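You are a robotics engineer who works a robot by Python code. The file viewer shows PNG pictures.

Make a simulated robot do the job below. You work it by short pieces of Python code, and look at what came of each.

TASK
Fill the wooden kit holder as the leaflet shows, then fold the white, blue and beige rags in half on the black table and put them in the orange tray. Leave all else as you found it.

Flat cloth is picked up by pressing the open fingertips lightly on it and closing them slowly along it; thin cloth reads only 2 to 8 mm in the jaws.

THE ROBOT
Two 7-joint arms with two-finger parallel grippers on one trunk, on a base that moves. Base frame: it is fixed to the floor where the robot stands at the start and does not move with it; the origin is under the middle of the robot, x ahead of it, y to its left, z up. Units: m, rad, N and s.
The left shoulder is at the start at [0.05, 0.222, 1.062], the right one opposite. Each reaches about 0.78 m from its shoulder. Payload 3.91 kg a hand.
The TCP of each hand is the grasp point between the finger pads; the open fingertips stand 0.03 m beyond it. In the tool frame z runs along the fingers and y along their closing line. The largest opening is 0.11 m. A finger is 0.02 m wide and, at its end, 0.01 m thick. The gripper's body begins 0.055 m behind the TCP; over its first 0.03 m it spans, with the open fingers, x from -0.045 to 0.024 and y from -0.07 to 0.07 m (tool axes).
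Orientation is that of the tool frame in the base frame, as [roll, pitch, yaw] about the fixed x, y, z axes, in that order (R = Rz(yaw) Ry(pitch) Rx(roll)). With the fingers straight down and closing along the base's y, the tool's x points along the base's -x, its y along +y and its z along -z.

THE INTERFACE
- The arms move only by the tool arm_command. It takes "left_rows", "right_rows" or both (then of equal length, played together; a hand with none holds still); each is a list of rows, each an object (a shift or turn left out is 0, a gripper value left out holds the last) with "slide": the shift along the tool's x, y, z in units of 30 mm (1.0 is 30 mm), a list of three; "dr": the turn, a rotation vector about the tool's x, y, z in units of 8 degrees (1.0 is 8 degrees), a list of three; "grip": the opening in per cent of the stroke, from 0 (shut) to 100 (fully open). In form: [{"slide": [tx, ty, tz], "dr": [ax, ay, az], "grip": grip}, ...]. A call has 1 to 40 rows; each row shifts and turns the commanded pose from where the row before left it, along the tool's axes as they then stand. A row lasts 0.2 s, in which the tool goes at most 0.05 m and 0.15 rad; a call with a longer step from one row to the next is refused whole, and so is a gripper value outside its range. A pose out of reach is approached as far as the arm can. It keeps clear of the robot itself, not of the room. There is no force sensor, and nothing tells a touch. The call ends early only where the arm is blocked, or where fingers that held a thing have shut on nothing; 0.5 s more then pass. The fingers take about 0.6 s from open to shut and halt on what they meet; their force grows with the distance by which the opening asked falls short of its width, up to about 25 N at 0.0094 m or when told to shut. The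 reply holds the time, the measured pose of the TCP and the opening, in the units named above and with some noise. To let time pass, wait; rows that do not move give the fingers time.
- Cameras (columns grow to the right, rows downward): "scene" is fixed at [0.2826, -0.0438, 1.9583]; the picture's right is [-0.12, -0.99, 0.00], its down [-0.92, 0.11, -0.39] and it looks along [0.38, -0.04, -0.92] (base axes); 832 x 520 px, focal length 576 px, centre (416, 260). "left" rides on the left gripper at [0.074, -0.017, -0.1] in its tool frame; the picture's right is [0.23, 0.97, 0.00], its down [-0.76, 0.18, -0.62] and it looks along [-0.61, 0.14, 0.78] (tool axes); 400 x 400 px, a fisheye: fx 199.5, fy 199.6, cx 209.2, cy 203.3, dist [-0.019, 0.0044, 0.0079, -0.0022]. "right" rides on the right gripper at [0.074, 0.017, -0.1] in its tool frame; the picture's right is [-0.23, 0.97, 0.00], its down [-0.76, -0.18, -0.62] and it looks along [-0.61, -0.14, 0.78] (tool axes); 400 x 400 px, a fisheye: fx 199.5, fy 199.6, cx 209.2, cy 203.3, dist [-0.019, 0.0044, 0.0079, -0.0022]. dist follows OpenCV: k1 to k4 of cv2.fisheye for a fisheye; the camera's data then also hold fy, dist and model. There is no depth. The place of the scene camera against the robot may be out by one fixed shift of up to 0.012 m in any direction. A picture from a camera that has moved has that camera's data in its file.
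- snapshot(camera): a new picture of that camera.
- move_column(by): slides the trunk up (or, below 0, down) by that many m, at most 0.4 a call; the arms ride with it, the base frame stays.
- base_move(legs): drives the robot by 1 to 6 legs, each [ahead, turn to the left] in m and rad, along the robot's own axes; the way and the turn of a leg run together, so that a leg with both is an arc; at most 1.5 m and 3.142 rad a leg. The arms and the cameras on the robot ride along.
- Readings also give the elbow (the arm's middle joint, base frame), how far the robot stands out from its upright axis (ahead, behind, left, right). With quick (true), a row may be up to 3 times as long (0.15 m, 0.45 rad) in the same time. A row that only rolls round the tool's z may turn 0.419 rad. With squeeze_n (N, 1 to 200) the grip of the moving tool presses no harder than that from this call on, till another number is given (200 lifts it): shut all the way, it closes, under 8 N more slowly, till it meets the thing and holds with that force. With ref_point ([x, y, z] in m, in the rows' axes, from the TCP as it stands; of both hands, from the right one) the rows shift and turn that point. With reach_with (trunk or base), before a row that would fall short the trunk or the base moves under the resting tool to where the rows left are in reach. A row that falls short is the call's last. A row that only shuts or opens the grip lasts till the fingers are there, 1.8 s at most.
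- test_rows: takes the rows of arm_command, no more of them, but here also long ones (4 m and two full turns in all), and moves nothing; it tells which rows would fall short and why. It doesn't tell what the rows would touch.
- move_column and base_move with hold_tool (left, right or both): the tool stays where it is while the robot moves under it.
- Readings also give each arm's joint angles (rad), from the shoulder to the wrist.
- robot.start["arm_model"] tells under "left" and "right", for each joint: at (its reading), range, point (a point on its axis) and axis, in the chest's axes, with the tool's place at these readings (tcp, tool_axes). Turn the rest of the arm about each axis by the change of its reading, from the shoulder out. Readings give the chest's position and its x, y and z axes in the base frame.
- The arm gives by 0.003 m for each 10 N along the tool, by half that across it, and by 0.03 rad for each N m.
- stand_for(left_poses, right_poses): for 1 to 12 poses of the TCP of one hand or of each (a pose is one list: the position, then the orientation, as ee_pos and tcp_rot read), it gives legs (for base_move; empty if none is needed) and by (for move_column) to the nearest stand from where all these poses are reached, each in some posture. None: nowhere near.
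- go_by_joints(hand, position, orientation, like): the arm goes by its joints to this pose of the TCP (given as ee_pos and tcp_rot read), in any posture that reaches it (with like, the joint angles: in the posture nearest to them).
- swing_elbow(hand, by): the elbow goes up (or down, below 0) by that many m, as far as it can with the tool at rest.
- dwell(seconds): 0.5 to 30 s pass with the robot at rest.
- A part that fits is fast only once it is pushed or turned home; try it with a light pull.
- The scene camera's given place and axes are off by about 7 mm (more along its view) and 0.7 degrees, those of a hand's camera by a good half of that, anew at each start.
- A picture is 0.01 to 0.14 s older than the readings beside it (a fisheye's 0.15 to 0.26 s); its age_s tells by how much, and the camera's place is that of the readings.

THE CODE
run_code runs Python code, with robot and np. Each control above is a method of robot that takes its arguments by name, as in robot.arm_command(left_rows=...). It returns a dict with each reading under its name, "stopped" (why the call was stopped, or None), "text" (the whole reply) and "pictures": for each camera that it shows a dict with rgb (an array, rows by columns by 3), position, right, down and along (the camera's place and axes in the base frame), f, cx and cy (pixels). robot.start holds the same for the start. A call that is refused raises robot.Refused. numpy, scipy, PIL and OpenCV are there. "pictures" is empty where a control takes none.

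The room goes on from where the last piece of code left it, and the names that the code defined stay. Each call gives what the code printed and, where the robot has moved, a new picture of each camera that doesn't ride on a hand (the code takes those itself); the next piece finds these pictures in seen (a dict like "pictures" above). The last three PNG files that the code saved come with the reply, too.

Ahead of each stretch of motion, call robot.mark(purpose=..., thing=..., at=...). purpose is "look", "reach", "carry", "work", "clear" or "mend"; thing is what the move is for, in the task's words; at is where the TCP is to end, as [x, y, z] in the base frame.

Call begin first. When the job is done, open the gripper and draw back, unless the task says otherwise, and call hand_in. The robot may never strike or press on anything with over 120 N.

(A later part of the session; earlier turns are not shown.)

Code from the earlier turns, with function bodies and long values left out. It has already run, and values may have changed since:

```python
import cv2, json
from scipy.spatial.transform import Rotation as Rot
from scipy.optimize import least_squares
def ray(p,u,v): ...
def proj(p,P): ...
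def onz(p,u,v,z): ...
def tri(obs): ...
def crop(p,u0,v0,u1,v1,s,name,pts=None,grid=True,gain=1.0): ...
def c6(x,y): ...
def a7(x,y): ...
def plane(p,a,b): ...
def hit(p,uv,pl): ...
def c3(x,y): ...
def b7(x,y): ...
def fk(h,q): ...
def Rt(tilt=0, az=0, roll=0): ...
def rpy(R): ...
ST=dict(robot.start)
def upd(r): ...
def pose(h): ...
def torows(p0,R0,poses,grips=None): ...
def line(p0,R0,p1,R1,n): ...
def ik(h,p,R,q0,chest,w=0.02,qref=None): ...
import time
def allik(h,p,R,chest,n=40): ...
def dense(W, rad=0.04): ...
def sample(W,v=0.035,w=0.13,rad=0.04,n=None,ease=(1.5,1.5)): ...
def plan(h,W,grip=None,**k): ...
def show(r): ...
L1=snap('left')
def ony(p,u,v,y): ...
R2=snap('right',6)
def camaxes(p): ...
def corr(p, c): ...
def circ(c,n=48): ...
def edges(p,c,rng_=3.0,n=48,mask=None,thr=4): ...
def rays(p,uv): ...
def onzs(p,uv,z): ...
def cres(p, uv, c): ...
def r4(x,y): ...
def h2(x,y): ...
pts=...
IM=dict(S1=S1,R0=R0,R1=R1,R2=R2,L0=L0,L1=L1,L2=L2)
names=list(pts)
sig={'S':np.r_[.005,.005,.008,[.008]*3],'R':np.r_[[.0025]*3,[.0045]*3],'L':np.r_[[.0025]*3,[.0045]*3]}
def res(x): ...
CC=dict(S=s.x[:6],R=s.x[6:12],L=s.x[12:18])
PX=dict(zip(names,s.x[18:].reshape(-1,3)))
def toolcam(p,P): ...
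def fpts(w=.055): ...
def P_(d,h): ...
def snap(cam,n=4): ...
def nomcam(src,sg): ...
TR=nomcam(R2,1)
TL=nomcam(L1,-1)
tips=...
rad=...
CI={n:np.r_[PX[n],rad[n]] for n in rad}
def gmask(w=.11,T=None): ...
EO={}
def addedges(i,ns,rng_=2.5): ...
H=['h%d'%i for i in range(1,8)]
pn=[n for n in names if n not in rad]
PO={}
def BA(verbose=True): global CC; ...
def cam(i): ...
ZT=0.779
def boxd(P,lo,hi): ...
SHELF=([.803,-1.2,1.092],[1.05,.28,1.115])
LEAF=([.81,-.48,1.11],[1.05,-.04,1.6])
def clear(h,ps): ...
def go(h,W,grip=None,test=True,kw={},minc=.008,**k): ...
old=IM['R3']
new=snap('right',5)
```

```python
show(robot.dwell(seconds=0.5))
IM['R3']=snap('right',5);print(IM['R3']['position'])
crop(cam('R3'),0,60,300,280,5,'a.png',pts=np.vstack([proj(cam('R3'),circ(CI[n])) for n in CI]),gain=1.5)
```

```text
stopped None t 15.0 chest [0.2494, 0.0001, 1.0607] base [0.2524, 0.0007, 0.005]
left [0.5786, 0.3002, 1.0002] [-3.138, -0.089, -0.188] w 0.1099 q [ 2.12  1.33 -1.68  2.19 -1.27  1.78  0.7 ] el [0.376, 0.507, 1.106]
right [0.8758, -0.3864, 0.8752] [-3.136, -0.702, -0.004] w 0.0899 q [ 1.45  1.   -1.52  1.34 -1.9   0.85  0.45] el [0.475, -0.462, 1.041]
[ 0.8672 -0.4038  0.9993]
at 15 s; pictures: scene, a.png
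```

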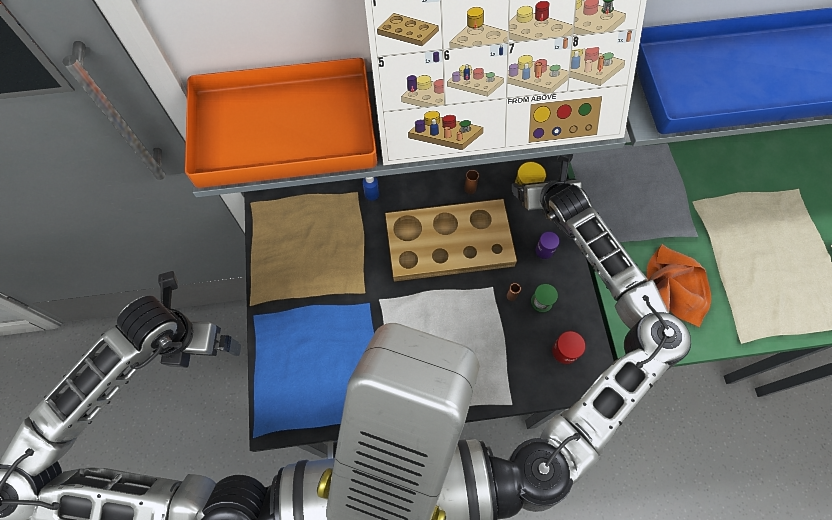

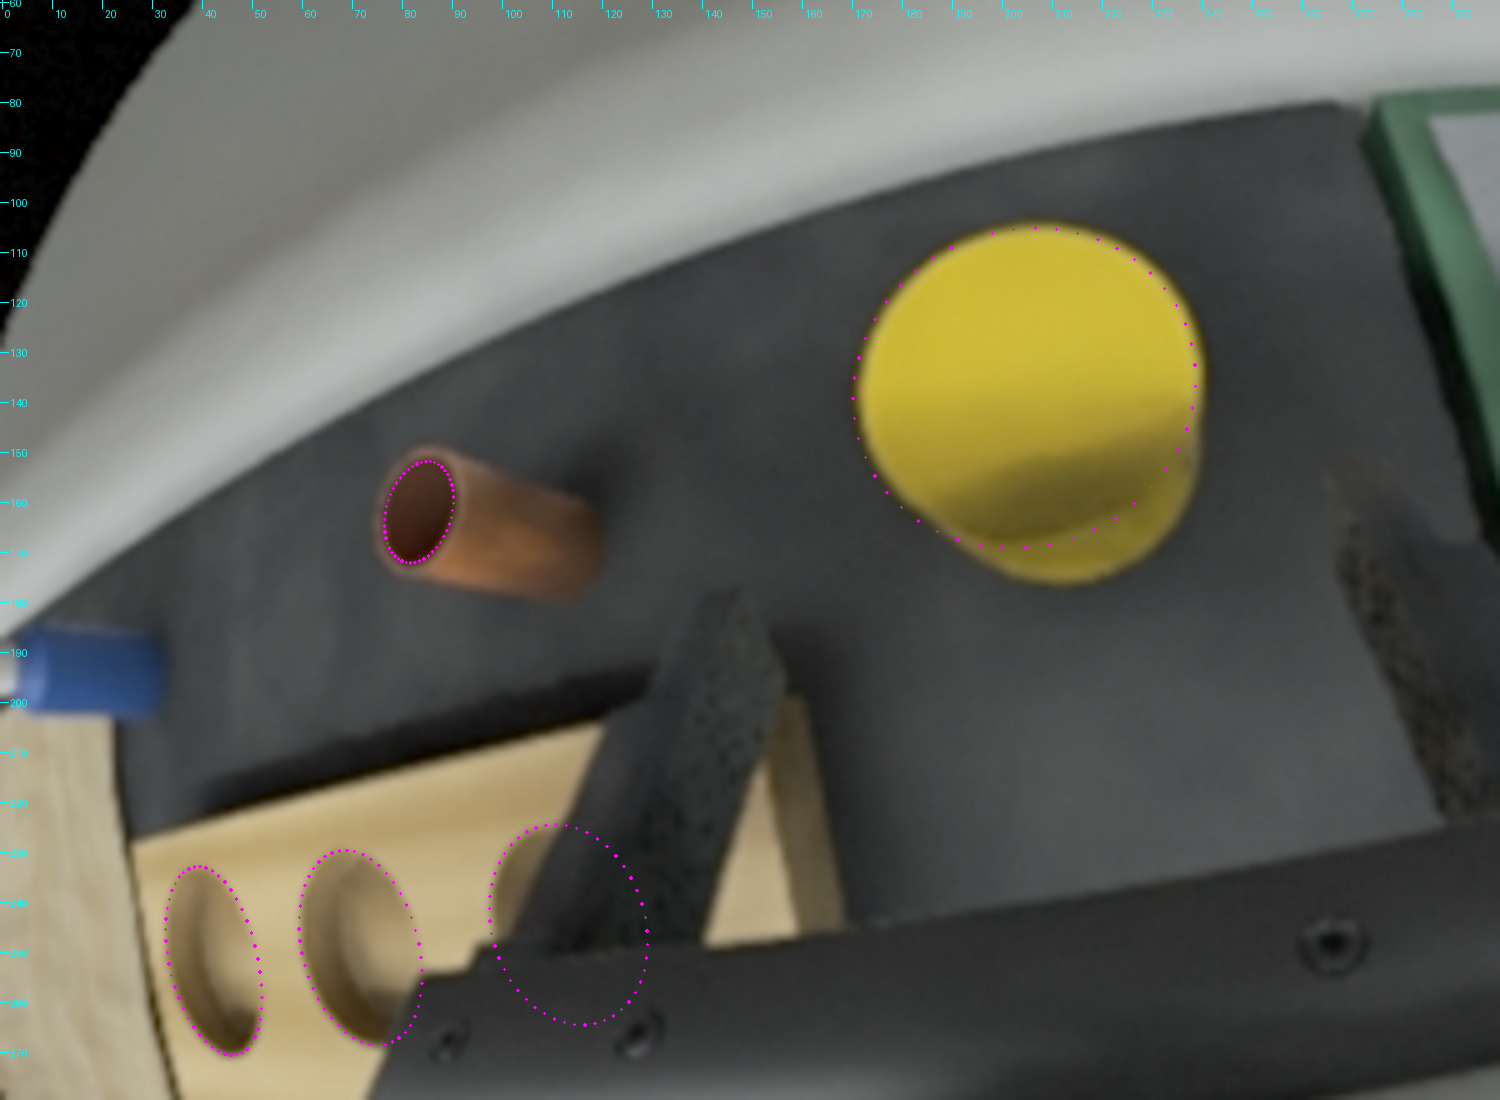

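```python
addedges('R3',['yellow','h1','h2','pipeB'],2.5);BA(False)
for i,n in list(EO): addedges(i,[n],1.5)
BA();print(PO)
ZERO={'slide':[0,0,0],'dr':[0,0,0]}
def go(h,W,grip=None,test=True,kw={},minc=.008,tail=1,after=[],before=[],**k):
    ps=sample([pose(h)]+list(W),**k);c=clear(h,ps);print('rows',len(ps),'clearance',c)
    if min(c.values())<minc: print('NOT MOVED');return None
    rows=list(before)+plan(h,W,grip,**k)+list(after)+[dict(ZERO)]*tail
    if test:
        t=robot.test_rows(**{h+'_rows':rows})
        if 'would fall short: row' in t['text']: print('NOT MOVED',t['text']);return None
    r=upd(robot.arm_command(**{h+'_rows':rows},**kw));p,R=pose(h)
    print('stopped',r['stopped'],'t',r['clock'],'pos',p,'err mm',((p-np.array(W[-1][0]))*1e3).round(1),'rot err',Rot.from_matrix(R@W[-1][1].T).as_rotvec().round(3),'w',r[h+'_width'],'q',np.round(r[h+'_joint angles'],2),'el',r[h+'_elbow'],'chest z',r['chest position'][2])
    if 'short' in r['text']: print(r['text'])
    return r
def gpose(c,tilt=40,az=0,zc=.807):
    t=np.radians(tilt);a=np.radians(az);dx=-.009*np.cos(t)+.03*np.sin(t)+.003;dz=.009*np.sin(t)+.03*np.cos(t)
    return np.array([c[0]-dx*np.cos(a),c[1]-dx*np.sin(a),zc+dz]),Rt(tilt,az,180)
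G=gpose(CI['yellow']);print(G[0])
robot.mark(purpose='reach',thing='yellow can',at=G[0].tolist())
go('right',[G],grip=74,v=.02)
IM['R4']=snap('right',4)
crop(cam('R4'),60,60,340,280,5,'a.png',pts=np.vstack([proj(cam('R4'),circ(CI[n])) for n in CI]),gain=1.5)
```

```text
[[-0.0002 -0.0028 -0.0017  0.0005  0.001   0.0066]
 [ 0.0021  0.0004  0.0013  0.0037  0.0029  0.001 ]
 [ 0.0037  0.0003  0.0019  0.001  -0.003   0.0016]]
0.00908073982720705
[0.0006 0.0005 0.001  0.0019 0.0018 0.0017]
0.19617169028590214
h1 [ 0.8452 -0.0912  0.8052  0.0315] [0.0006 0.0006 0.0011 0.0001]
h2 [ 0.8461 -0.1762  0.8051  0.0276] [0.0006 0.0006 0.0011 0.0001]
h3 [ 0.8469 -0.2562  0.8051  0.0241] [0.0006 0.0005 0.0011 0.0001]
h4 [ 0.7695 -0.084   0.8051  0.0205] [0.0006 0.0006 0.0011 0.0001]
h5 [ 0.7702 -0.1539  0.8051  0.0176] [0.0006 0.0005 0.0011 0.0002]
h6 [ 0.7708 -0.2199  0.8051  0.0146] [0.0005 0.0005 0.0011 0.0001]
h7 [ 0.7714 -0.2799  0.8051  0.0116] [0.0005 0.0005 0.0011 0.0001]
yellow [ 0.937  -0.3873  0.8253  0.0321] [0.0008 0.0006 0.0014 0.0002]
red [ 0.5353 -0.3856  0.832   0.0274] [0.0005 0.0006 0.0011 0.0001]
green [ 0.6472 -0.3594  0.8257  0.0239] [0.0006 0.0005 0.0011 0.0001]
purple [ 0.7654 -0.3905  0.8328  0.0205] [0.0005 0.0005 0.0011 0.0001]
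pipeB [ 0.9441 -0.2507  0.8348  0.0118] [0.0006 0.0006 0.0011 0.0001]
pipeS [ 0.669  -0.2976  0.8252  0.0084] [0.0005 0.0005 0.0011 0.0001]
rag z 0.7806678307417051
{'L0': array([-0.0001,  0.    ,  0.0001,  0.    ,  0.0001, -0.0001]), 'L2': array([-0.0001,  0.    , -0.    , -0.0001, -0.0006,  0.0004]), 'R0': array([ 0.    ,  0.0002,  0.    , -0.0004,  0.    ,  0.0005]), 'R1': array([ 0.0002,  0.0002, -0.0005,  0.0003, -0.0012, -0.0022]), 'R2': array([ 0.0002,  0.0001,  0.0003, -0.0004,  0.0009,  0.0005]), 'R3': array([-0.0003, -0.    ,  0.0002,  0.0002,  0.0003, -0.    ])}
[ 0.9216 -0.3873  0.8358]
rows 5 clearance {'cam': 0.059, 'wrist': 0.033}
stopped None t 16.3 pos [ 0.9215 -0.3879  0.8352] err mm [-0.1 -0.6 -0.6] rot err [-0.004  0.     0.   ] w 0.0809 q [ 1.38  0.81 -1.51  1.01 -1.83  0.76  0.29] el [0.516, -0.424, 1.021] chest z 1.0607
at 16 s; pictures: scene, a.png
```

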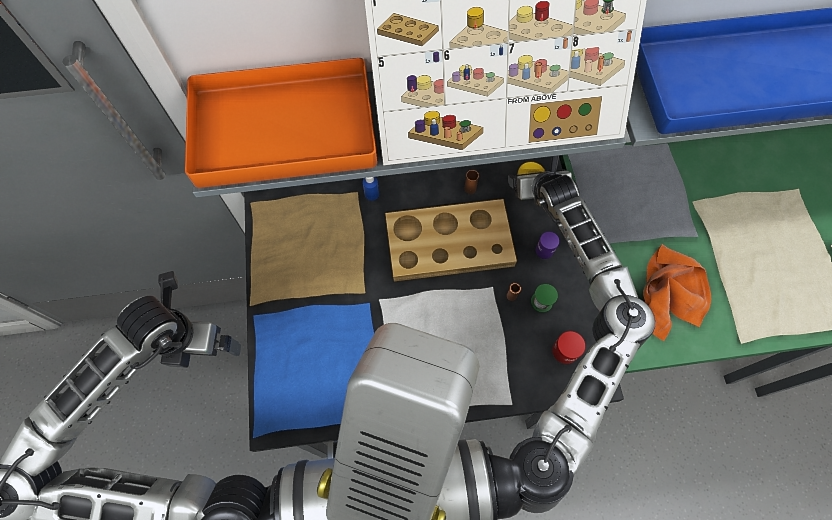

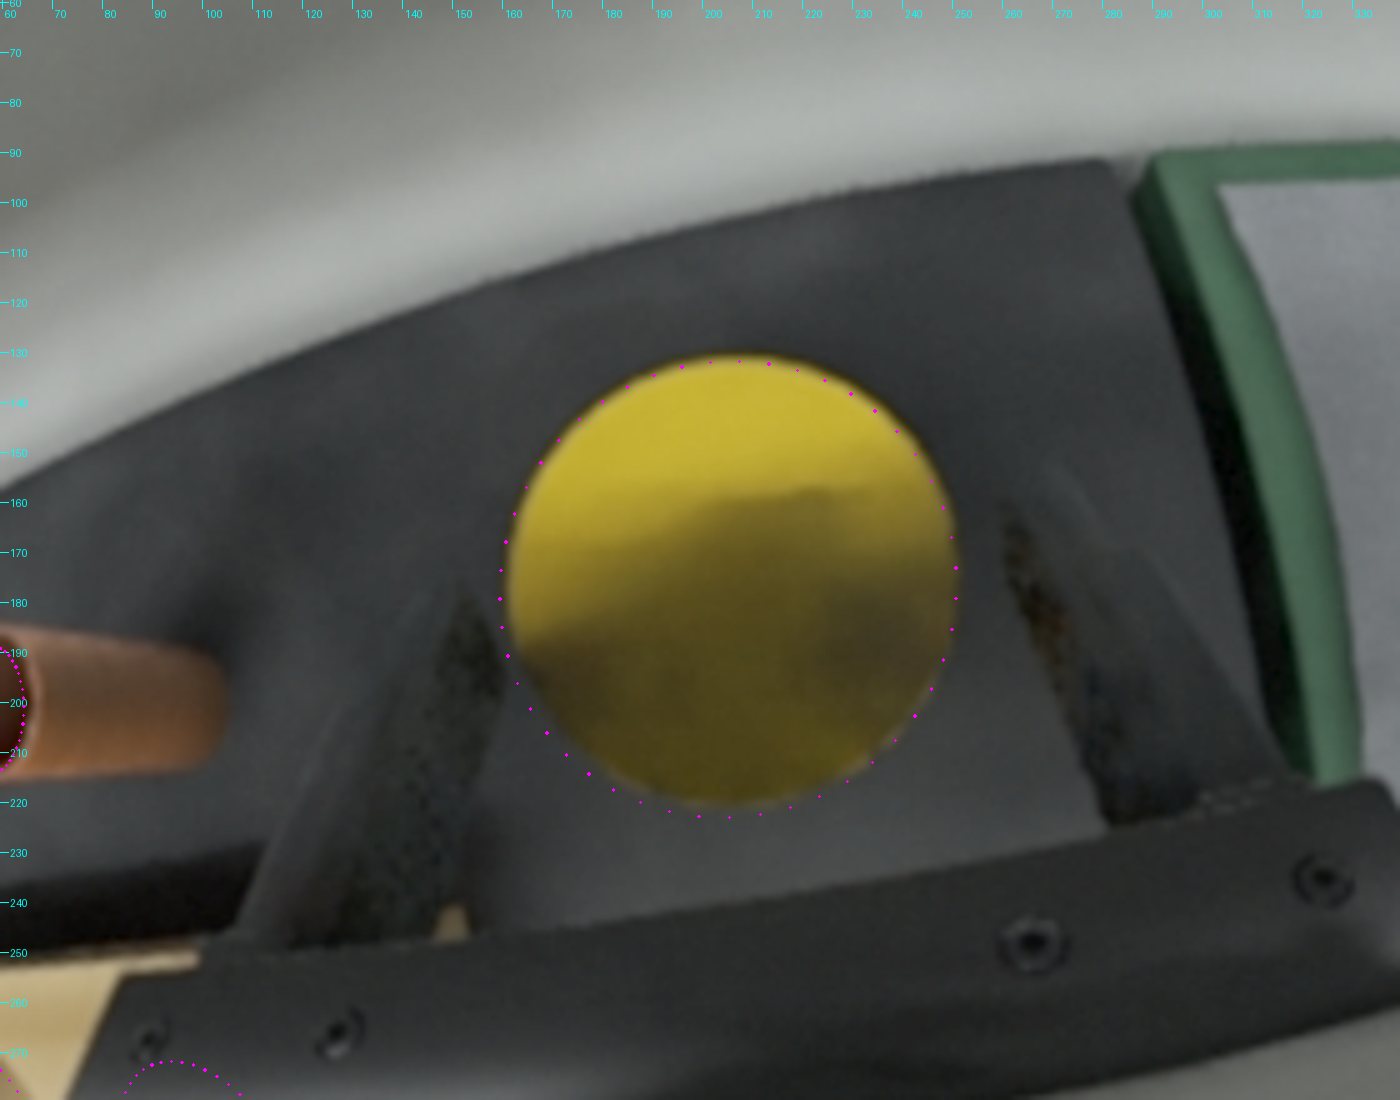

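```python
def grip(h,g,n=None,tail=0):
    kw={} if n is None else dict(squeeze_n=n)
    r=upd(robot.arm_command(**{h+'_rows':[{'grip':g}]+[dict(ZERO)]*tail},**kw));print('grip',r['stopped'],'t',r['clock'],'w',r[h+'_width'],r[h+'_ee_pos'],r[h+'_tcp_rot']);return r
def fitc(p,c,rng_=3,fix='z',mask=None,it=3,n=72):
    c=np.array(c,float);idx={'z':[0,1,3],'r':[0,1,2],'zr':[0,1]}[fix]
    for k in range(it):
        e=edges(p,c,rng_ if k==0 else min(rng_,2),n=n,mask=mask,thr=2.5)
        def f(x):
            d=c.copy();d[idx]=x;return cres(p,e,d)
        s=least_squares(f,c[idx],loss='cauchy',f_scale=.5,x_scale=.01);c[idx]=s.x
    return c,len(e),round(float(np.median(abs(s.fun))),2)
grip('right',0,12,tail=1)
IM['R5']=snap('right',4);p=cam('R5')
c,n,e=fitc(p,CI['yellow'],mask=gmask(0.11));print(c,n,e)
crop(p,60,60,340,280,5,'a.png',pts=proj(p,circ(c)),gain=1.5)
```

```text
grip None t 17.9 w 0.0623 [0.9214, -0.3876, 0.8355] [3.135, -0.698, 0.002]
[ 0.9366 -0.3873  0.8253  0.0318] 70 0.15
at 18 s; pictures: scene, a.png
```

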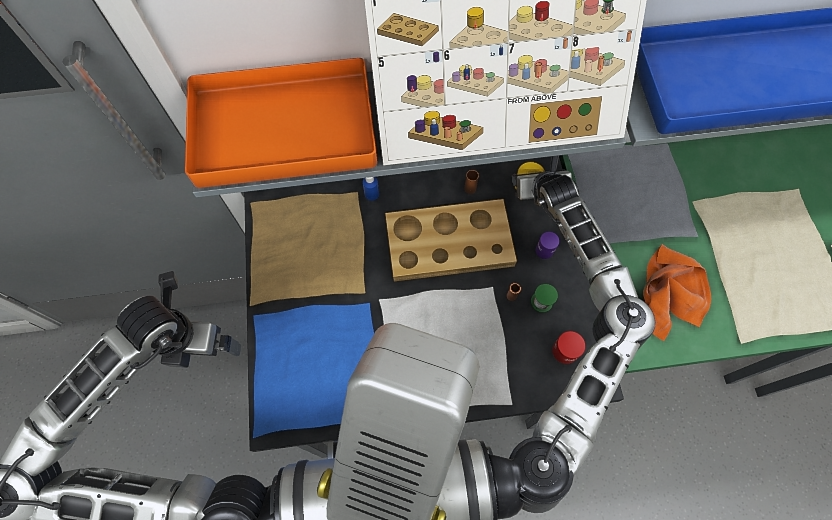

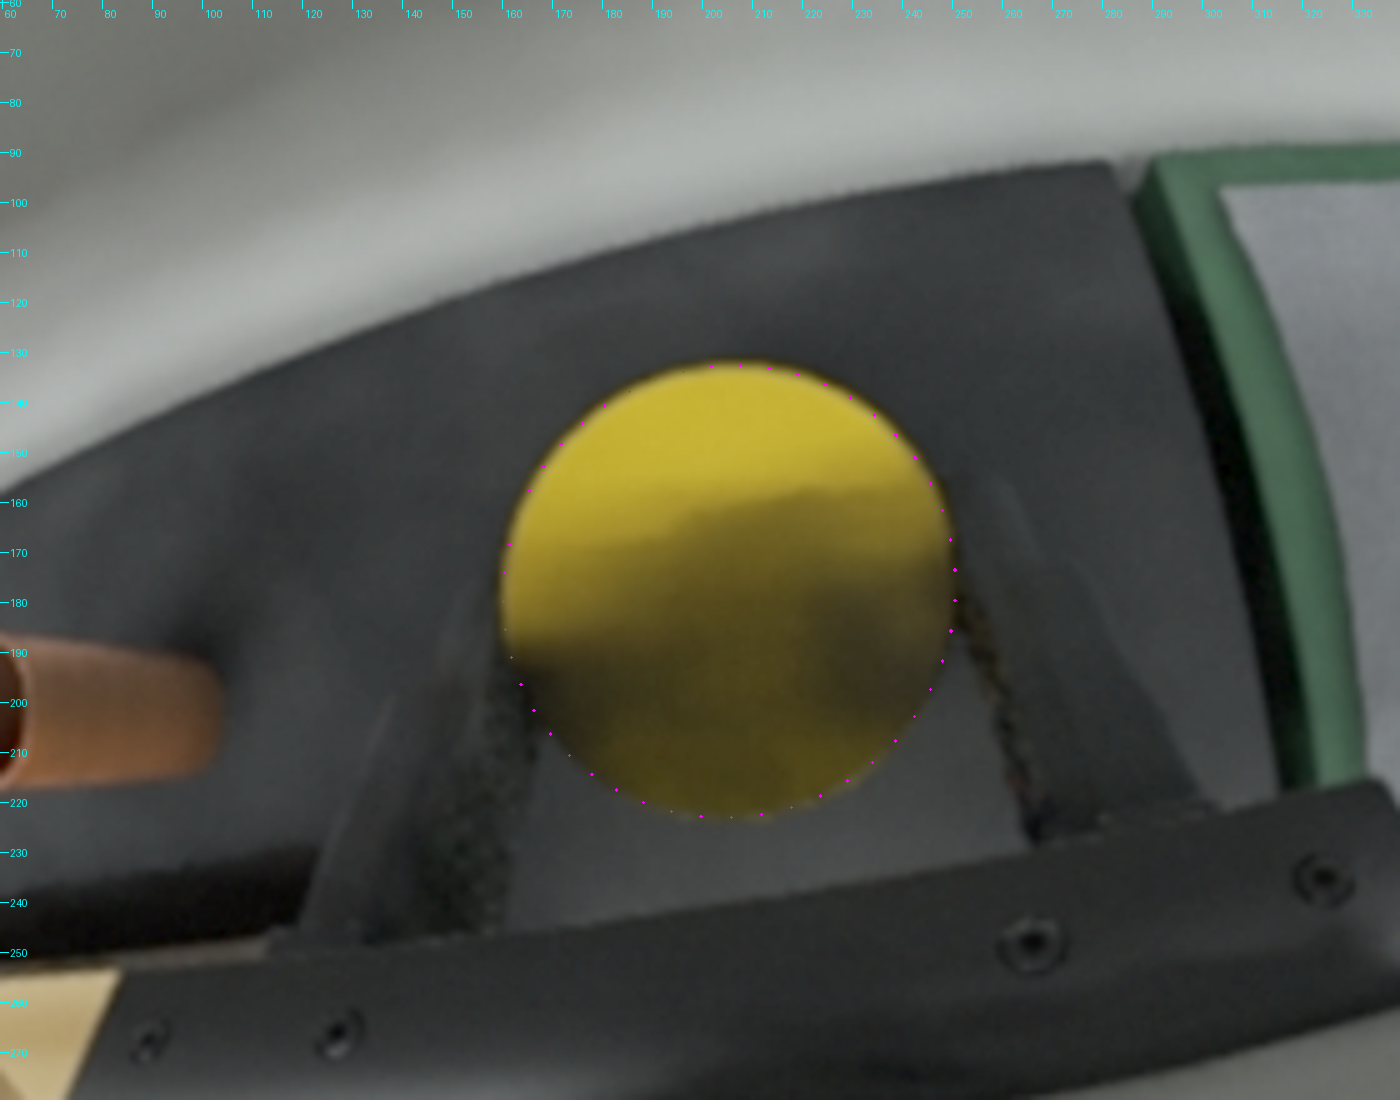

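```python
def tocam(p,P): return camaxes(p).T@(np.array(P)-p['position'])
def fromcam(p,v): return p['position']+camaxes(p)@v
def record(p,c):
    global HELD
    t,R=p['tool']
    HELD=dict(top=tocam(p,c[:3]),bot=tocam(p,[c[0],c[1],ZT]),r=c[3],tbot=R.T@(np.array([c[0],c[1],ZT])-t),R=R)
def place_pose(xy,zb,R): return np.array([xy[0],xy[1],zb])-R@HELD['tbot'],R
def Rz(a): return Rot.from_euler('z',a,degrees=True).as_matrix()
record(p,c)
Rc=HELD['R'];p0,_=pose('right')
W=[(p0+[0,0,.03],Rc),place_pose((.865,-.33),.824,Rc),place_pose((.835,-.17),.824,Rc),place_pose(CI['h1'],.812,Rc)]
robot.mark(purpose='carry',thing='yellow can',at=place_pose(CI['h1'],.786,Rc)[0].tolist())
go('right',W,v=.03,tail=3,rad=[.02,.06,.05])
IM['R6']=snap('right',4);p=cam('R6')
top=fromcam(p,HELD['top']);bot=fromcam(p,HELD['bot']);print(top,bot)
c,n,e=fitc(p,np.r_[top,HELD['r']],mask=gmask(.11));print(c,n,e)
crop(p,60,60,400,280,5,'a.png',pts=np.vstack([proj(p,circ(c))]+[proj(p,circ(CI[n])) for n in H]+[proj(p,PX[n]) for n in ['cFL','cFR']]),gain=1.3)
```

```text
rows 14 clearance {'cam': 0.049, 'wrist': 0.026}
stopped None t 21.4 pos [ 0.8291 -0.0917  0.869 ] err mm [-0.9 -0.2  0.5] rot err [0.001 0.    0.001] w 0.0623 q [ 1.46  0.49 -1.57  1.63 -2.34  1.27  1.26] el [0.57, -0.344, 1.029] chest z 1.0603
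[ 0.8444 -0.0914  0.8589] [ 0.8443 -0.0913  0.8126]
[ 0.8443 -0.0914  0.8589  0.0318] 72 0.16
at 21 s; pictures: scene, a.png
```

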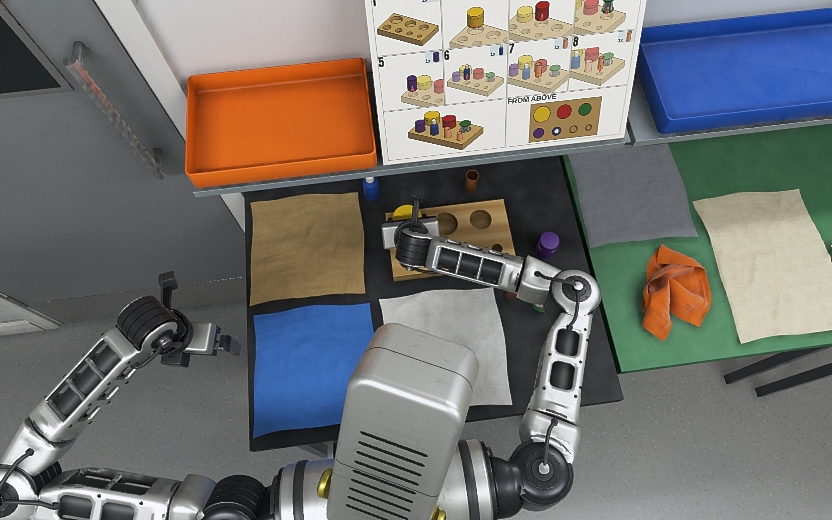

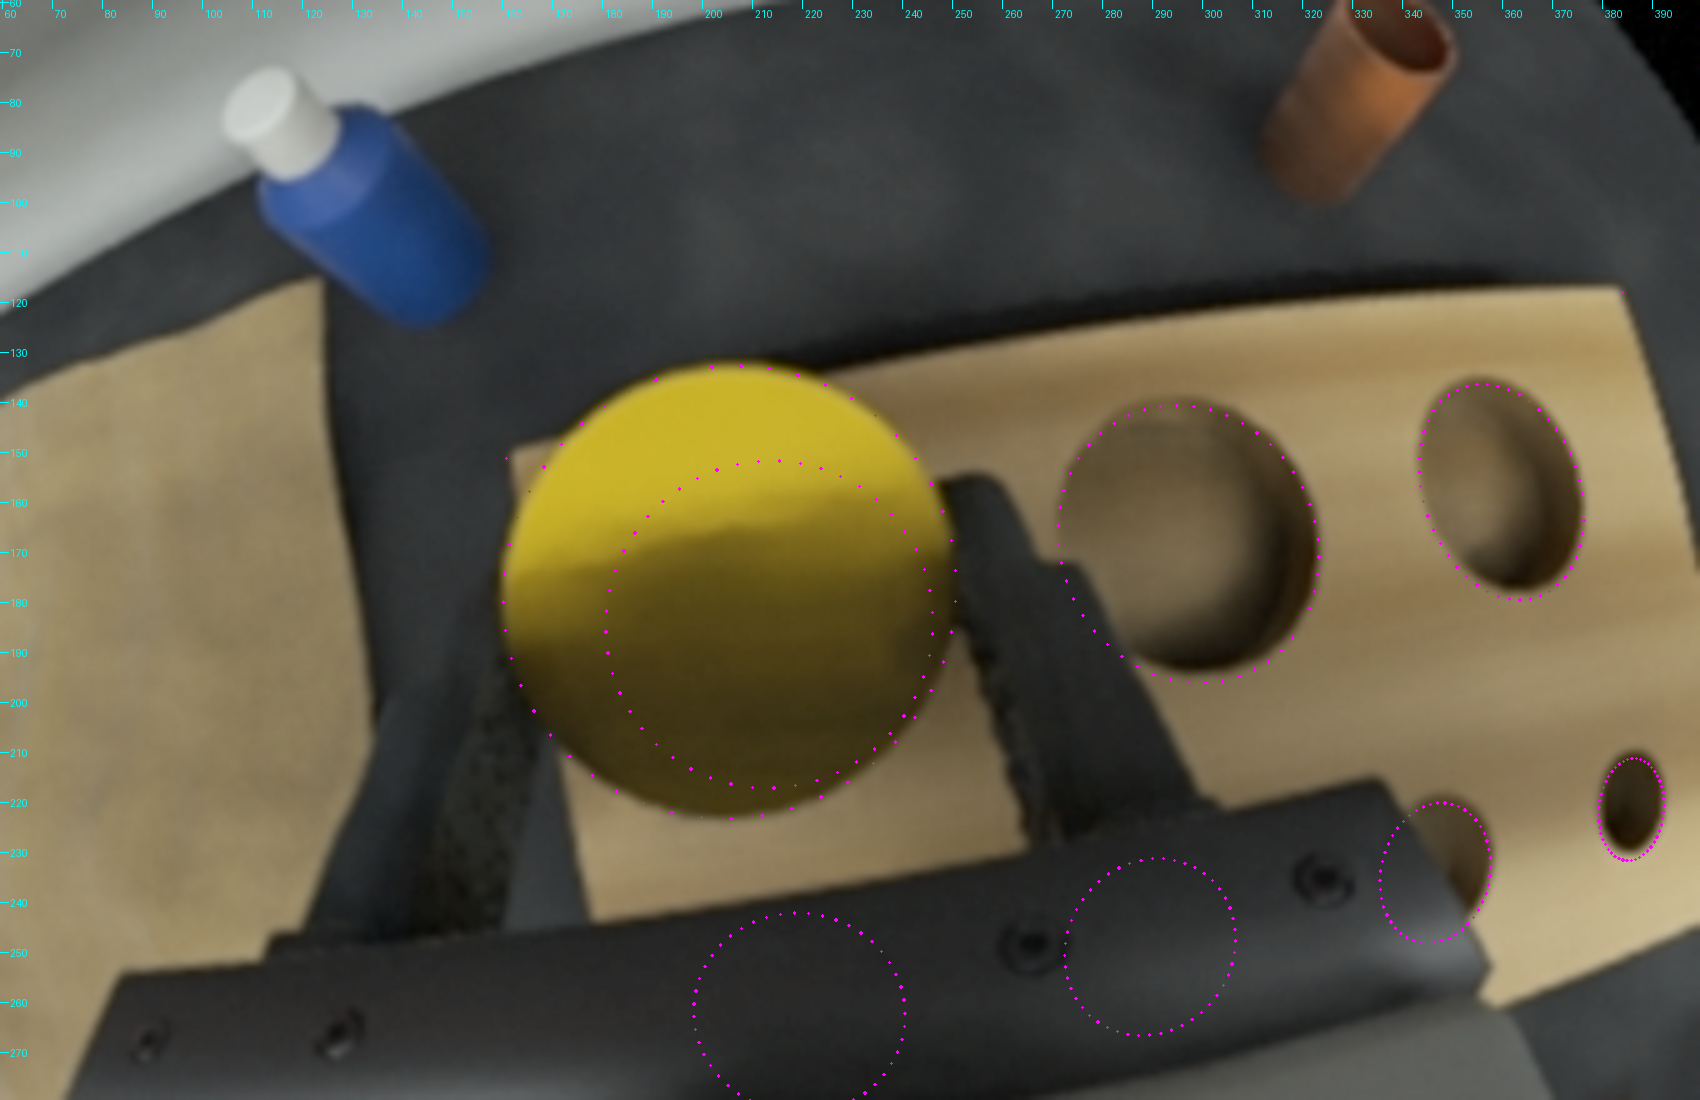

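```python
pts['cFL'].append(('R6',(161.5,149.3)));pts['cFR'].append(('R6',(383.5,116.7)))
IM['R6']['w']=.064
addedges('R6',['h2','h3','h6','h7'],3);addedges('R5',['yellow'],1.5)
t0=time.time();BA(False)
for i,n in list(EO): addedges(i,[n],1.5)
BA();print({k:v for k,v in PO.items() if k[0]=='R'},time.time()-t0)
c,_,_=fitc(cam('R5'),CI['yellow'],mask=gmask(.11));record(cam('R5'),c)
p=cam('R6');bot=fromcam(p,HELD['bot']);print('bot',bot,'hole',CI['h1'],'off mm',(CI['h1'][:2]-bot[:2])*1e3)
crop(p,60,60,400,280,5,'a.png',pts=np.vstack([proj(p,circ(CI[n])) for n in H]+[proj(p,PX[n]) for n in ['cFL','cFR']]),gain=1.3)
```

```text
[[ 0.0001 -0.0032 -0.0016  0.0003  0.0008  0.007 ]
 [ 0.002   0.0004  0.0011  0.0033  0.0029  0.0018]
 [ 0.0037  0.0003  0.0019  0.0009 -0.0029  0.0017]]
0.009085844627621182
[0.0005 0.0004 0.001  0.0017 0.0014 0.0015]
0.18951105754466183
h1 [ 0.8453 -0.0912  0.8052  0.0315] [0.0006 0.0005 0.001  0.0001]
h2 [ 0.8461 -0.1763  0.8052  0.0276] [0.0005 0.0005 0.001  0.0001]
h3 [ 0.8469 -0.2562  0.8052  0.0242] [0.0005 0.0005 0.001  0.0001]
h4 [ 0.7695 -0.084   0.8052  0.0205] [0.0005 0.0005 0.001  0.0001]
h5 [ 0.7703 -0.1539  0.8052  0.0176] [0.0005 0.0005 0.001  0.0002]
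h6 [ 0.7708 -0.2199  0.8052  0.0146] [0.0005 0.0005 0.001  0.0001]
h7 [ 0.7714 -0.2799  0.8052  0.0116] [0.0005 0.0005 0.001  0.0001]
yellow [ 0.9369 -0.3874  0.8252  0.032 ] [0.0006 0.0005 0.0013 0.0001]
red [ 0.5353 -0.3855  0.832   0.0274] [0.0005 0.0006 0.0011 0.0001]
green [ 0.6472 -0.3594  0.8257  0.0239] [0.0005 0.0005 0.0011 0.0001]
purple [ 0.7653 -0.3905  0.8328  0.0205] [0.0005 0.0005 0.0011 0.0001]
pipeB [ 0.9441 -0.2507  0.8348  0.0118] [0.0006 0.0005 0.0011 0.0001]
pipeS [ 0.669  -0.2976  0.8252  0.0084] [0.0005 0.0005 0.0011 0.0001]
rag z 0.780785196214302
{'R0': array([ 0.    ,  0.0002,  0.    , -0.0003,  0.0001,  0.0005]), 'R1': array([ 0.0002,  0.0002, -0.0004,  0.0003, -0.0012, -0.0025]), 'R2': array([ 0.0002,  0.    ,  0.0005, -0.0004,  0.0009,  0.0003]), 'R3': array([-0.0003, -0.    ,  0.0004,  0.0001,  0.0004, -0.    ]), 'R5': array([ 0.0001, -0.0002, -0.0006,  0.0003,  0.    ,  0.    ]), 'R6': array([-0.0001,  0.0014,  0.0001, -0.0003, -0.0001,  0.0002])} 20.013020038604736
bot [ 0.843  -0.0908  0.812 ] hole [ 0.8453 -0.0912  0.8052  0.0315] off mm [ 2.2696 -0.3741]
at 21 s; pictures: a.png
```

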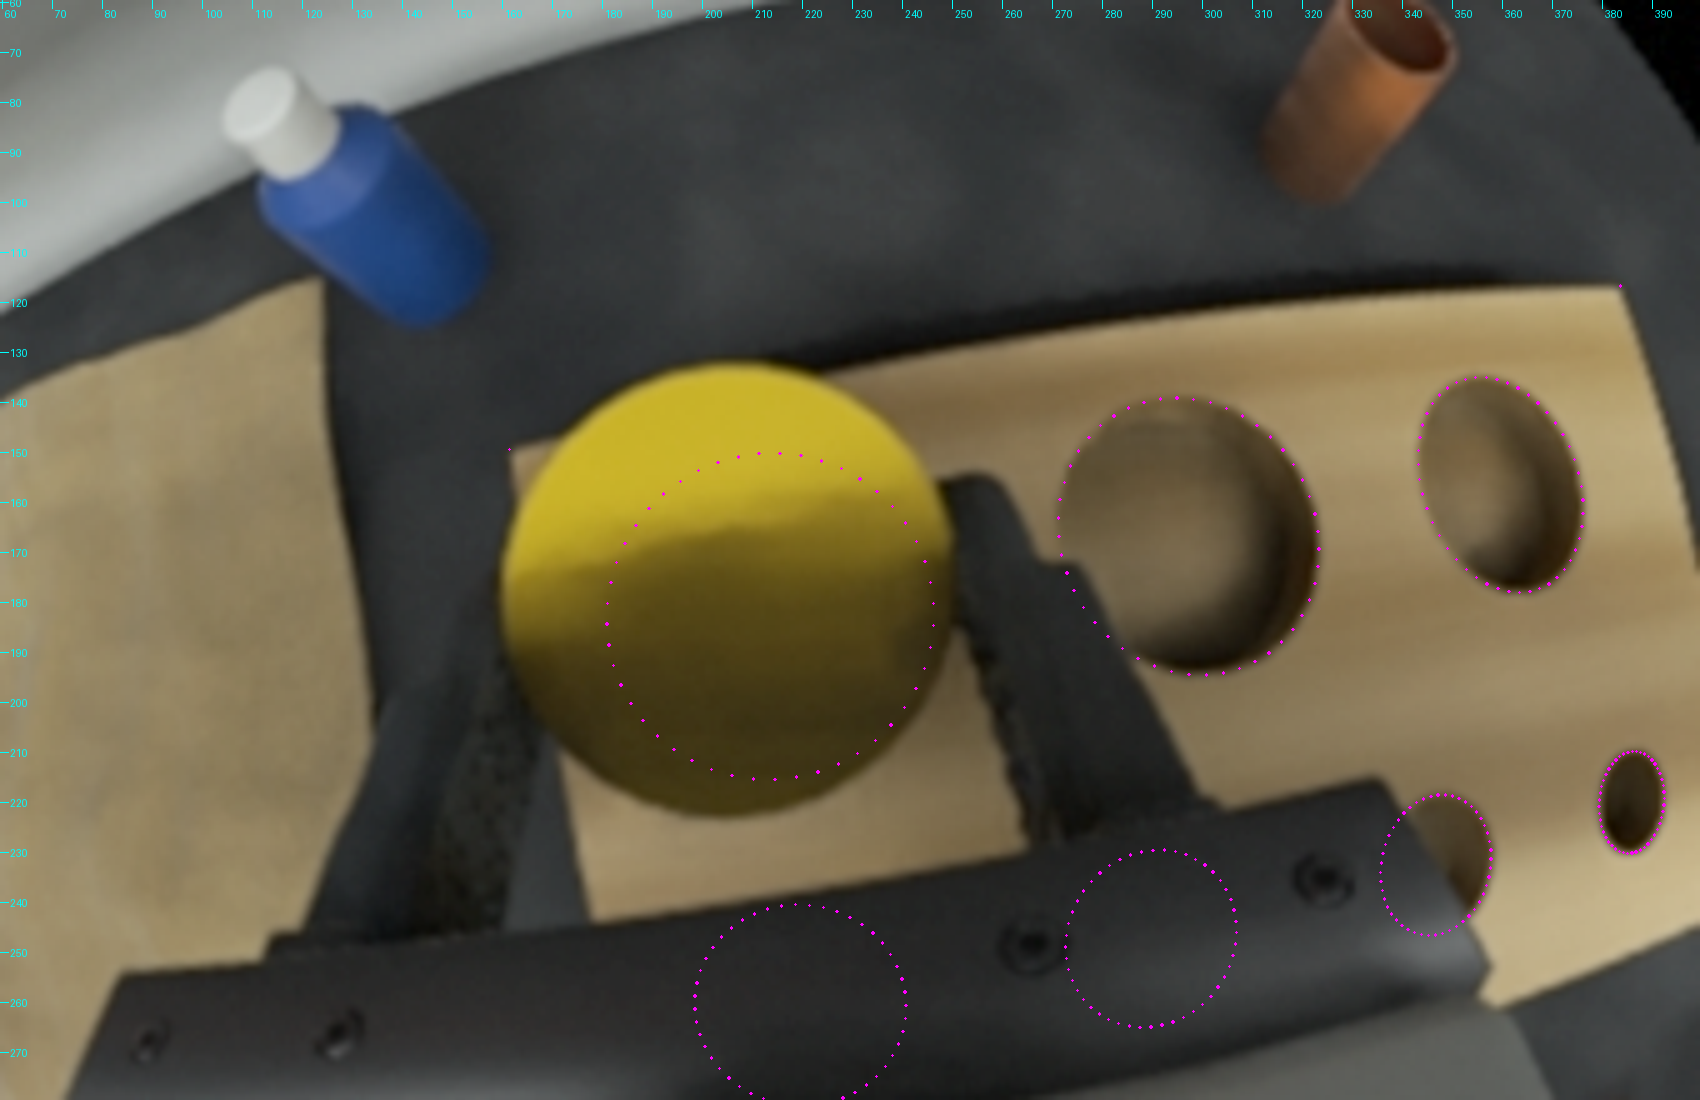

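```python
for z in (.781,.785,.789): print(z,proj(p,[CI['h2'][0]+.0276,CI['h2'][1],z]),proj(p,[CI['h2'][0],CI['h2'][1]-.0276,z]))
def rel(h,ds,tail=3,g=None):
    _,R=pose(h);rows=[{'slide':(R.T@np.array(d)/.03).tolist()} for d in ds]+[dict(ZERO)]*tail
    p0=pose(h)[0];r=upd(robot.arm_command(**{h+'_rows':rows}))
    print('stopped',r['stopped'],'t',r['clock'],'moved mm',((pose(h)[0]-p0)*1e3).round(1),'asked',(np.sum(ds,0)*1e3).round(1),'rot',r[h+'_tcp_rot'],'w',r[h+'_width']);return r
def check(name,mask=None):
    IM[name]=snap('right',4);p=cam(name);top=fromcam(p,HELD['top'])
    c,n,e=fitc(p,np.r_[top,HELD['r']],fix='r',mask=gmask(.11) if mask is None else mask);print('slip mm',((c[:3]-top)*1e3).round(1),n,e,'bottom',fromcam(p,HELD['bot']));return p,c
off=CI['h1'][:2]-bot[:2]
rel('right',[[off[0],off[1],-.002],[0,0,-.003],[0,0,-.004],[0,0,-.004],[0,0,-.004]])
p,c=check('R7')
crop(p,60,60,400,280,5,'a.png',pts=np.vstack([proj(p,circ(c))]+[proj(p,circ(CI[n])) for n in H]+[proj(p,PX[n]) for n in ['cFL','cFR']]),gain=1.3)
```

```text
0.781 [286.1181 146.2676] [314.0336 166.7088]
0.785 [286.9486 145.2211] [315.3176 166.0336]
0.789 [287.8061 144.1393] [316.6422 165.3364]
stopped None t 23.1 moved mm [  2.7  -0.2 -17.5] asked [  2.3  -0.4 -17. ] rot [3.135, -0.696, 0.002] w 0.0623
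slip mm [-0.2 -0.1  0.1] 72 0.19 bottom [ 0.8471 -0.0913  0.7944]
at 23 s; pictures: scene, a.png
```

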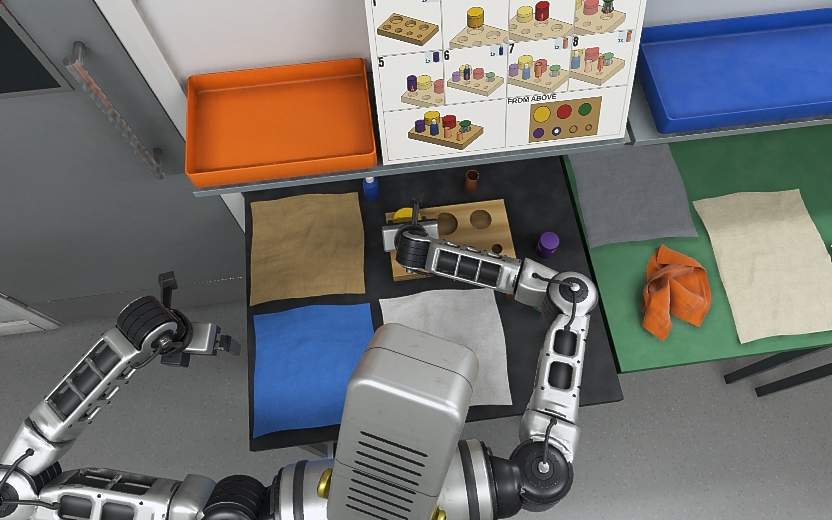

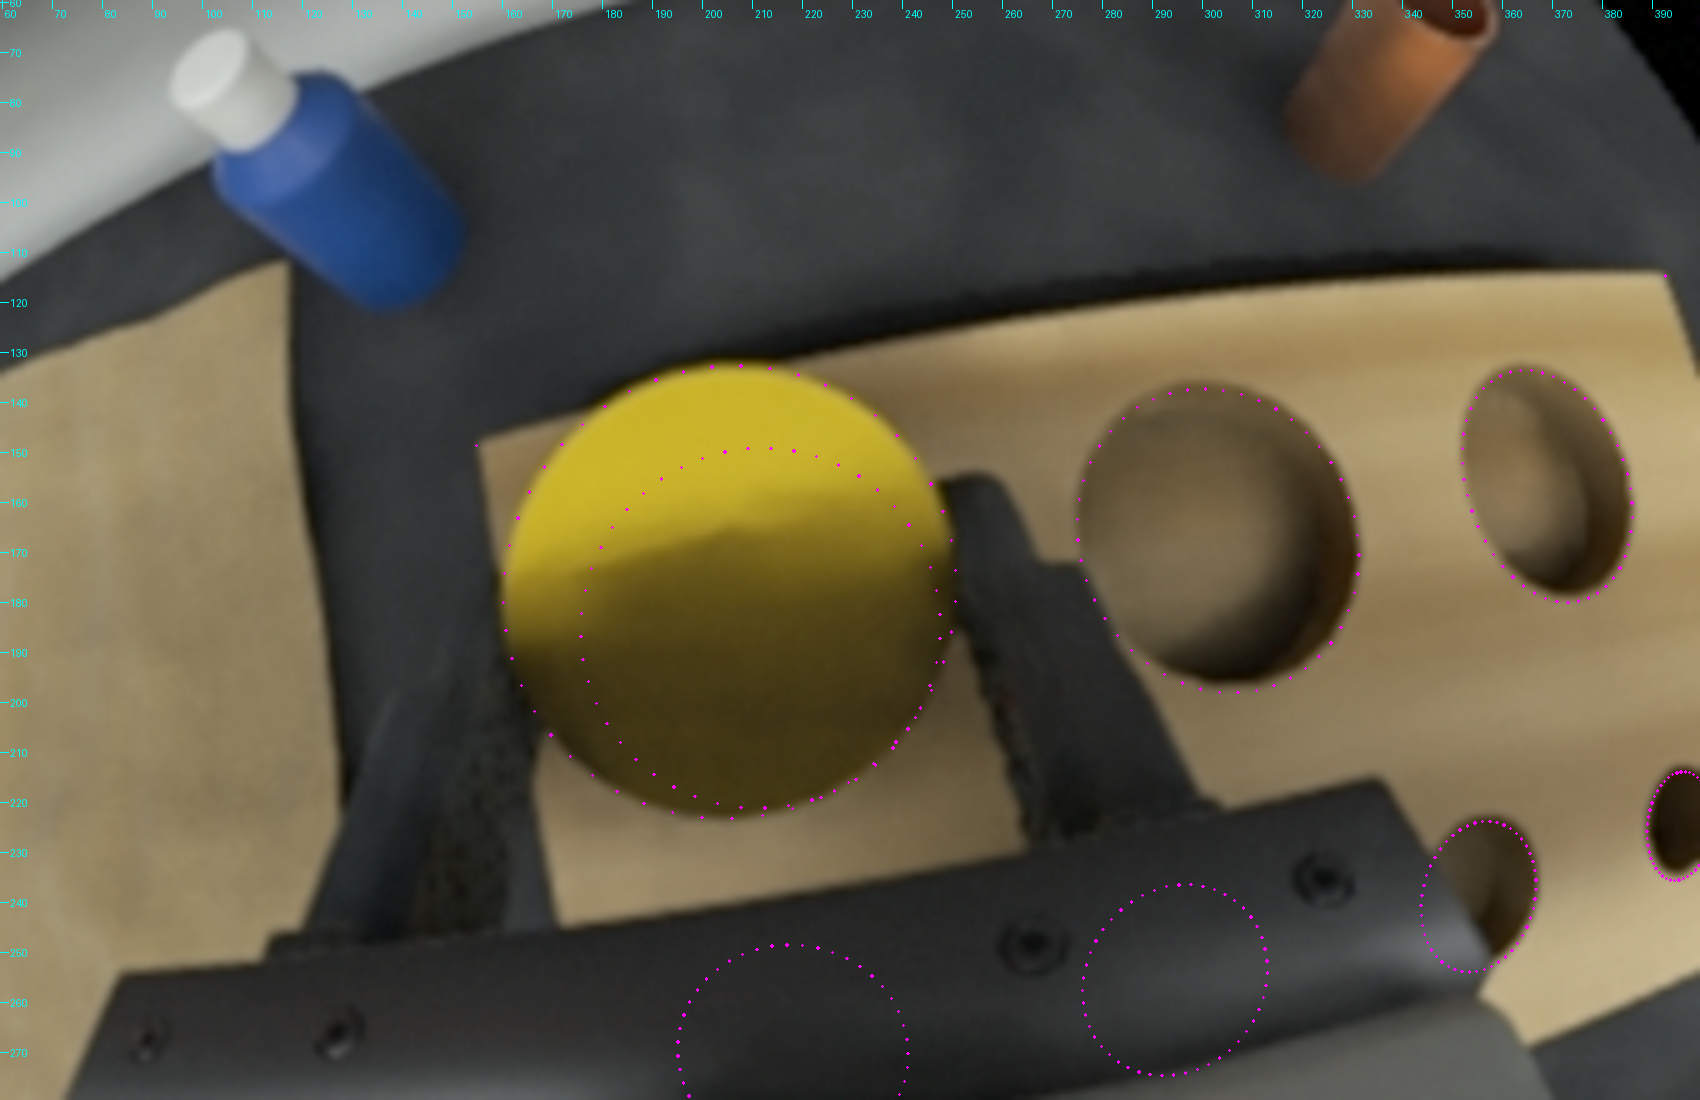

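```python
rel('right',[[0,0,-.004],[0,0,-.004],[0,0,-.0025]])
p,c=check('R8');print(c)
```

```text
stopped None t 24.4 moved mm [-0.4  0.2 -4.3] asked [  0.    0.  -10.5] rot [3.138, -0.708, 0.002] w 0.0623
slip mm [-0.1 -0.1  0.3] 72 0.16 bottom [ 0.8473 -0.0911  0.7903]
[ 0.8466 -0.0913  0.8369  0.032 ]
at 24 s; pictures: scene
```

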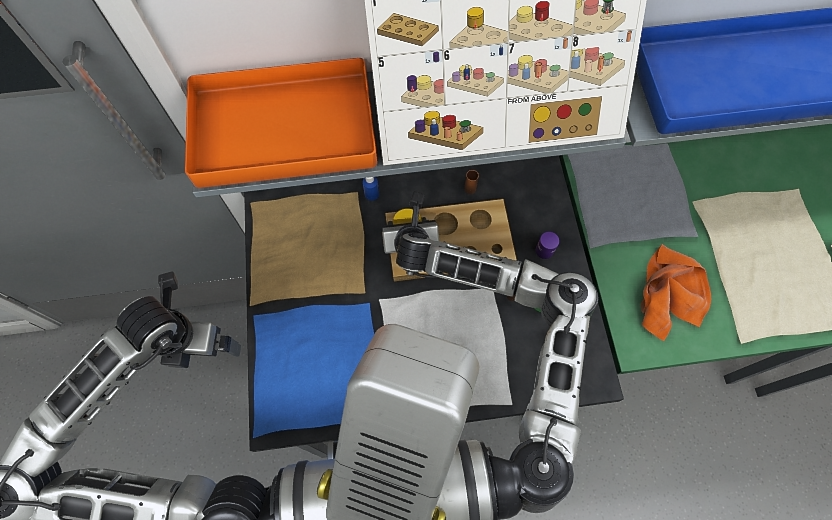

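```python
def reg(name,ns,rng_=3,extra=[]):
    # register one picture to the known circles; per-picture pose correction
    m=gmask(IM[name].get('w',.11));PO[name]=np.zeros(6)
    for k in range(2):
        p=cam(name);E={n:edges(p,CI[n],rng_ if k==0 else 1.5,mask=m) for n in ns};E={n:e for n,e in E.items() if len(e)>7}
        def f(x):
            q=corr(IM[name],CC['R']+x)
            return np.concatenate([cres(q,e,CI[n])/.5 for n,e in E.items()]+[(proj(q,P)-uv)/.4 for P,uv in extra]+[x/np.r_[[.001]*3,[.0012]*3]])
        s=least_squares(f,PO[name],loss='cauchy',f_scale=1.5,x_scale=.001);PO[name]=s.x
    print('reg',name,(camaxes(IM[name])@s.x[:3]*1e3).round(1),s.x[3:].round(4),{n:len(e) for n,e in E.items()},round(float(np.median(abs(s.fun)))*.5,2));return cam(name)
p=reg('R8',['h2','h3','h6']);print(fromcam(p,HELD['bot']),CI['h1'])
fl=[proj(p,circ([CI[n][0],CI[n][1],.790,CI[n][3]],24)) for n in('h2','h3')]
crop(p,260,110,400,220,10,'a.png',pts=np.vstack(fl),gain=1.6)
```

```text
reg R8 [-1.2  0.5 -0.2] [-0.0002  0.0004 -0.0002] {'h2': 35, 'h3': 48} 0.1
[ 0.8461 -0.0907  0.7901] [ 0.8453 -0.0912  0.8052  0.0315]
at 24 s; pictures: a.png
```

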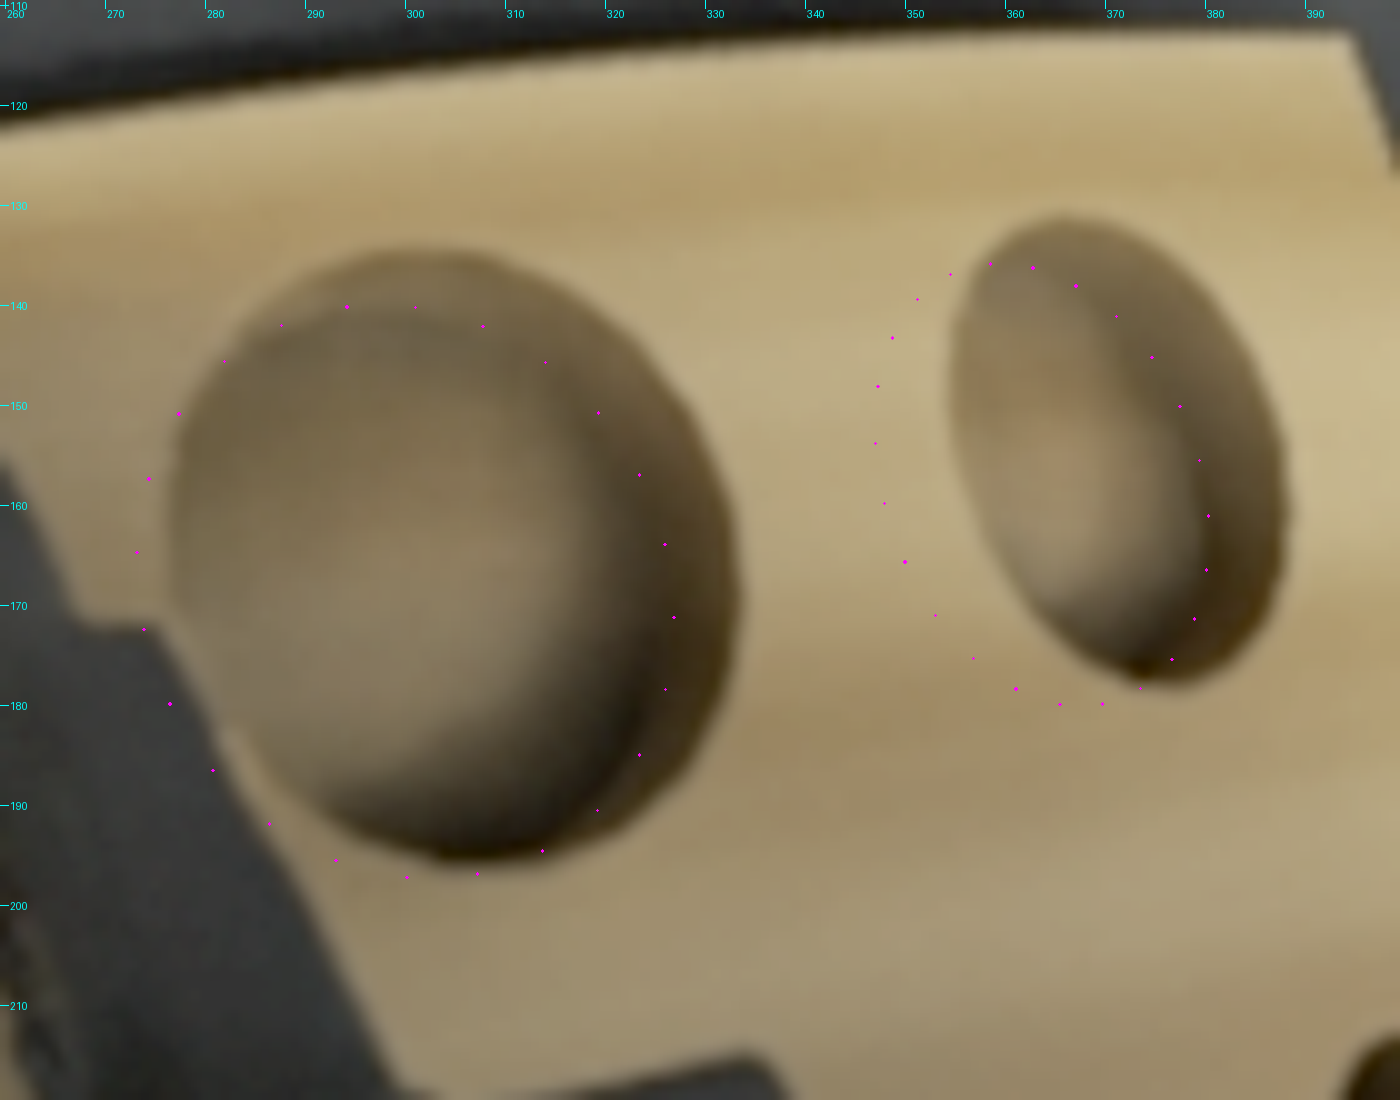

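```python
def release(h,w,up=0.0):
    _,R=pose(h);g=w/.0011
    rows=([{'slide':(R.T@np.array([0,0,up])/.03).tolist()}] if up else [])+[{'grip':g}]
    r=upd(robot.arm_command(**{h+'_rows':rows}));print('released t',r['clock'],r[h+'_width'],r[h+'_ee_pos'],r[h+'_tcp_rot'])
robot.mark(purpose='clear',thing='yellow can',at=(pose('right')[0]+[-.02,0,.05]).tolist())
release('right',.074,.005)
def back(az,d,u): a=np.radians(az);return np.array([-d*np.cos(a),-d*np.sin(a),u])
G=gpose(CI['red'],40,30,.805);p0,R0_=pose('right')
W=[(p0+back(0,.025,.05),R0_),([.62,-.28,.915],Rt(40,20,180)),(G[0]+back(30,.02,.065),G[1]),G]
robot.mark(purpose='reach',thing='red can',at=G[0].tolist())
r=go('right',W,v=.04,rad=[.03,.08,.035],ease=(1.5,3),tail=3)
IM['R9']=snap('right',3);p=cam('R9')
c,n,e=fitc(p,CI['red'],mask=gmask(.074));print(c,n,e,CI['red'])
crop(p,60,60,340,280,4,'a.png',pts=proj(p,circ(c)),gain=1.3)
```

```text
released t 25.2 0.0742 [0.8317, -0.0917, 0.8464] [3.14, -0.693, 0.0]
rows 16 clearance {'cam': 0.038, 'wrist': 0.075}
stopped None t 29.0 pos [ 0.5224 -0.3943  0.8342] err mm [ 0.4 -1.1  0.4] rot err [-0.006  0.002  0.002] w 0.0742 q [ 1.52  2.2  -1.88  2.31 -1.41  0.68 -0.61] el [0.141, -0.474, 1.062] chest z 1.0608
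[ 0.535  -0.3858  0.832   0.0273] 64 0.06 [ 0.5353 -0.3855  0.832   0.0274]
at 29 s; pictures: scene, a.png
```

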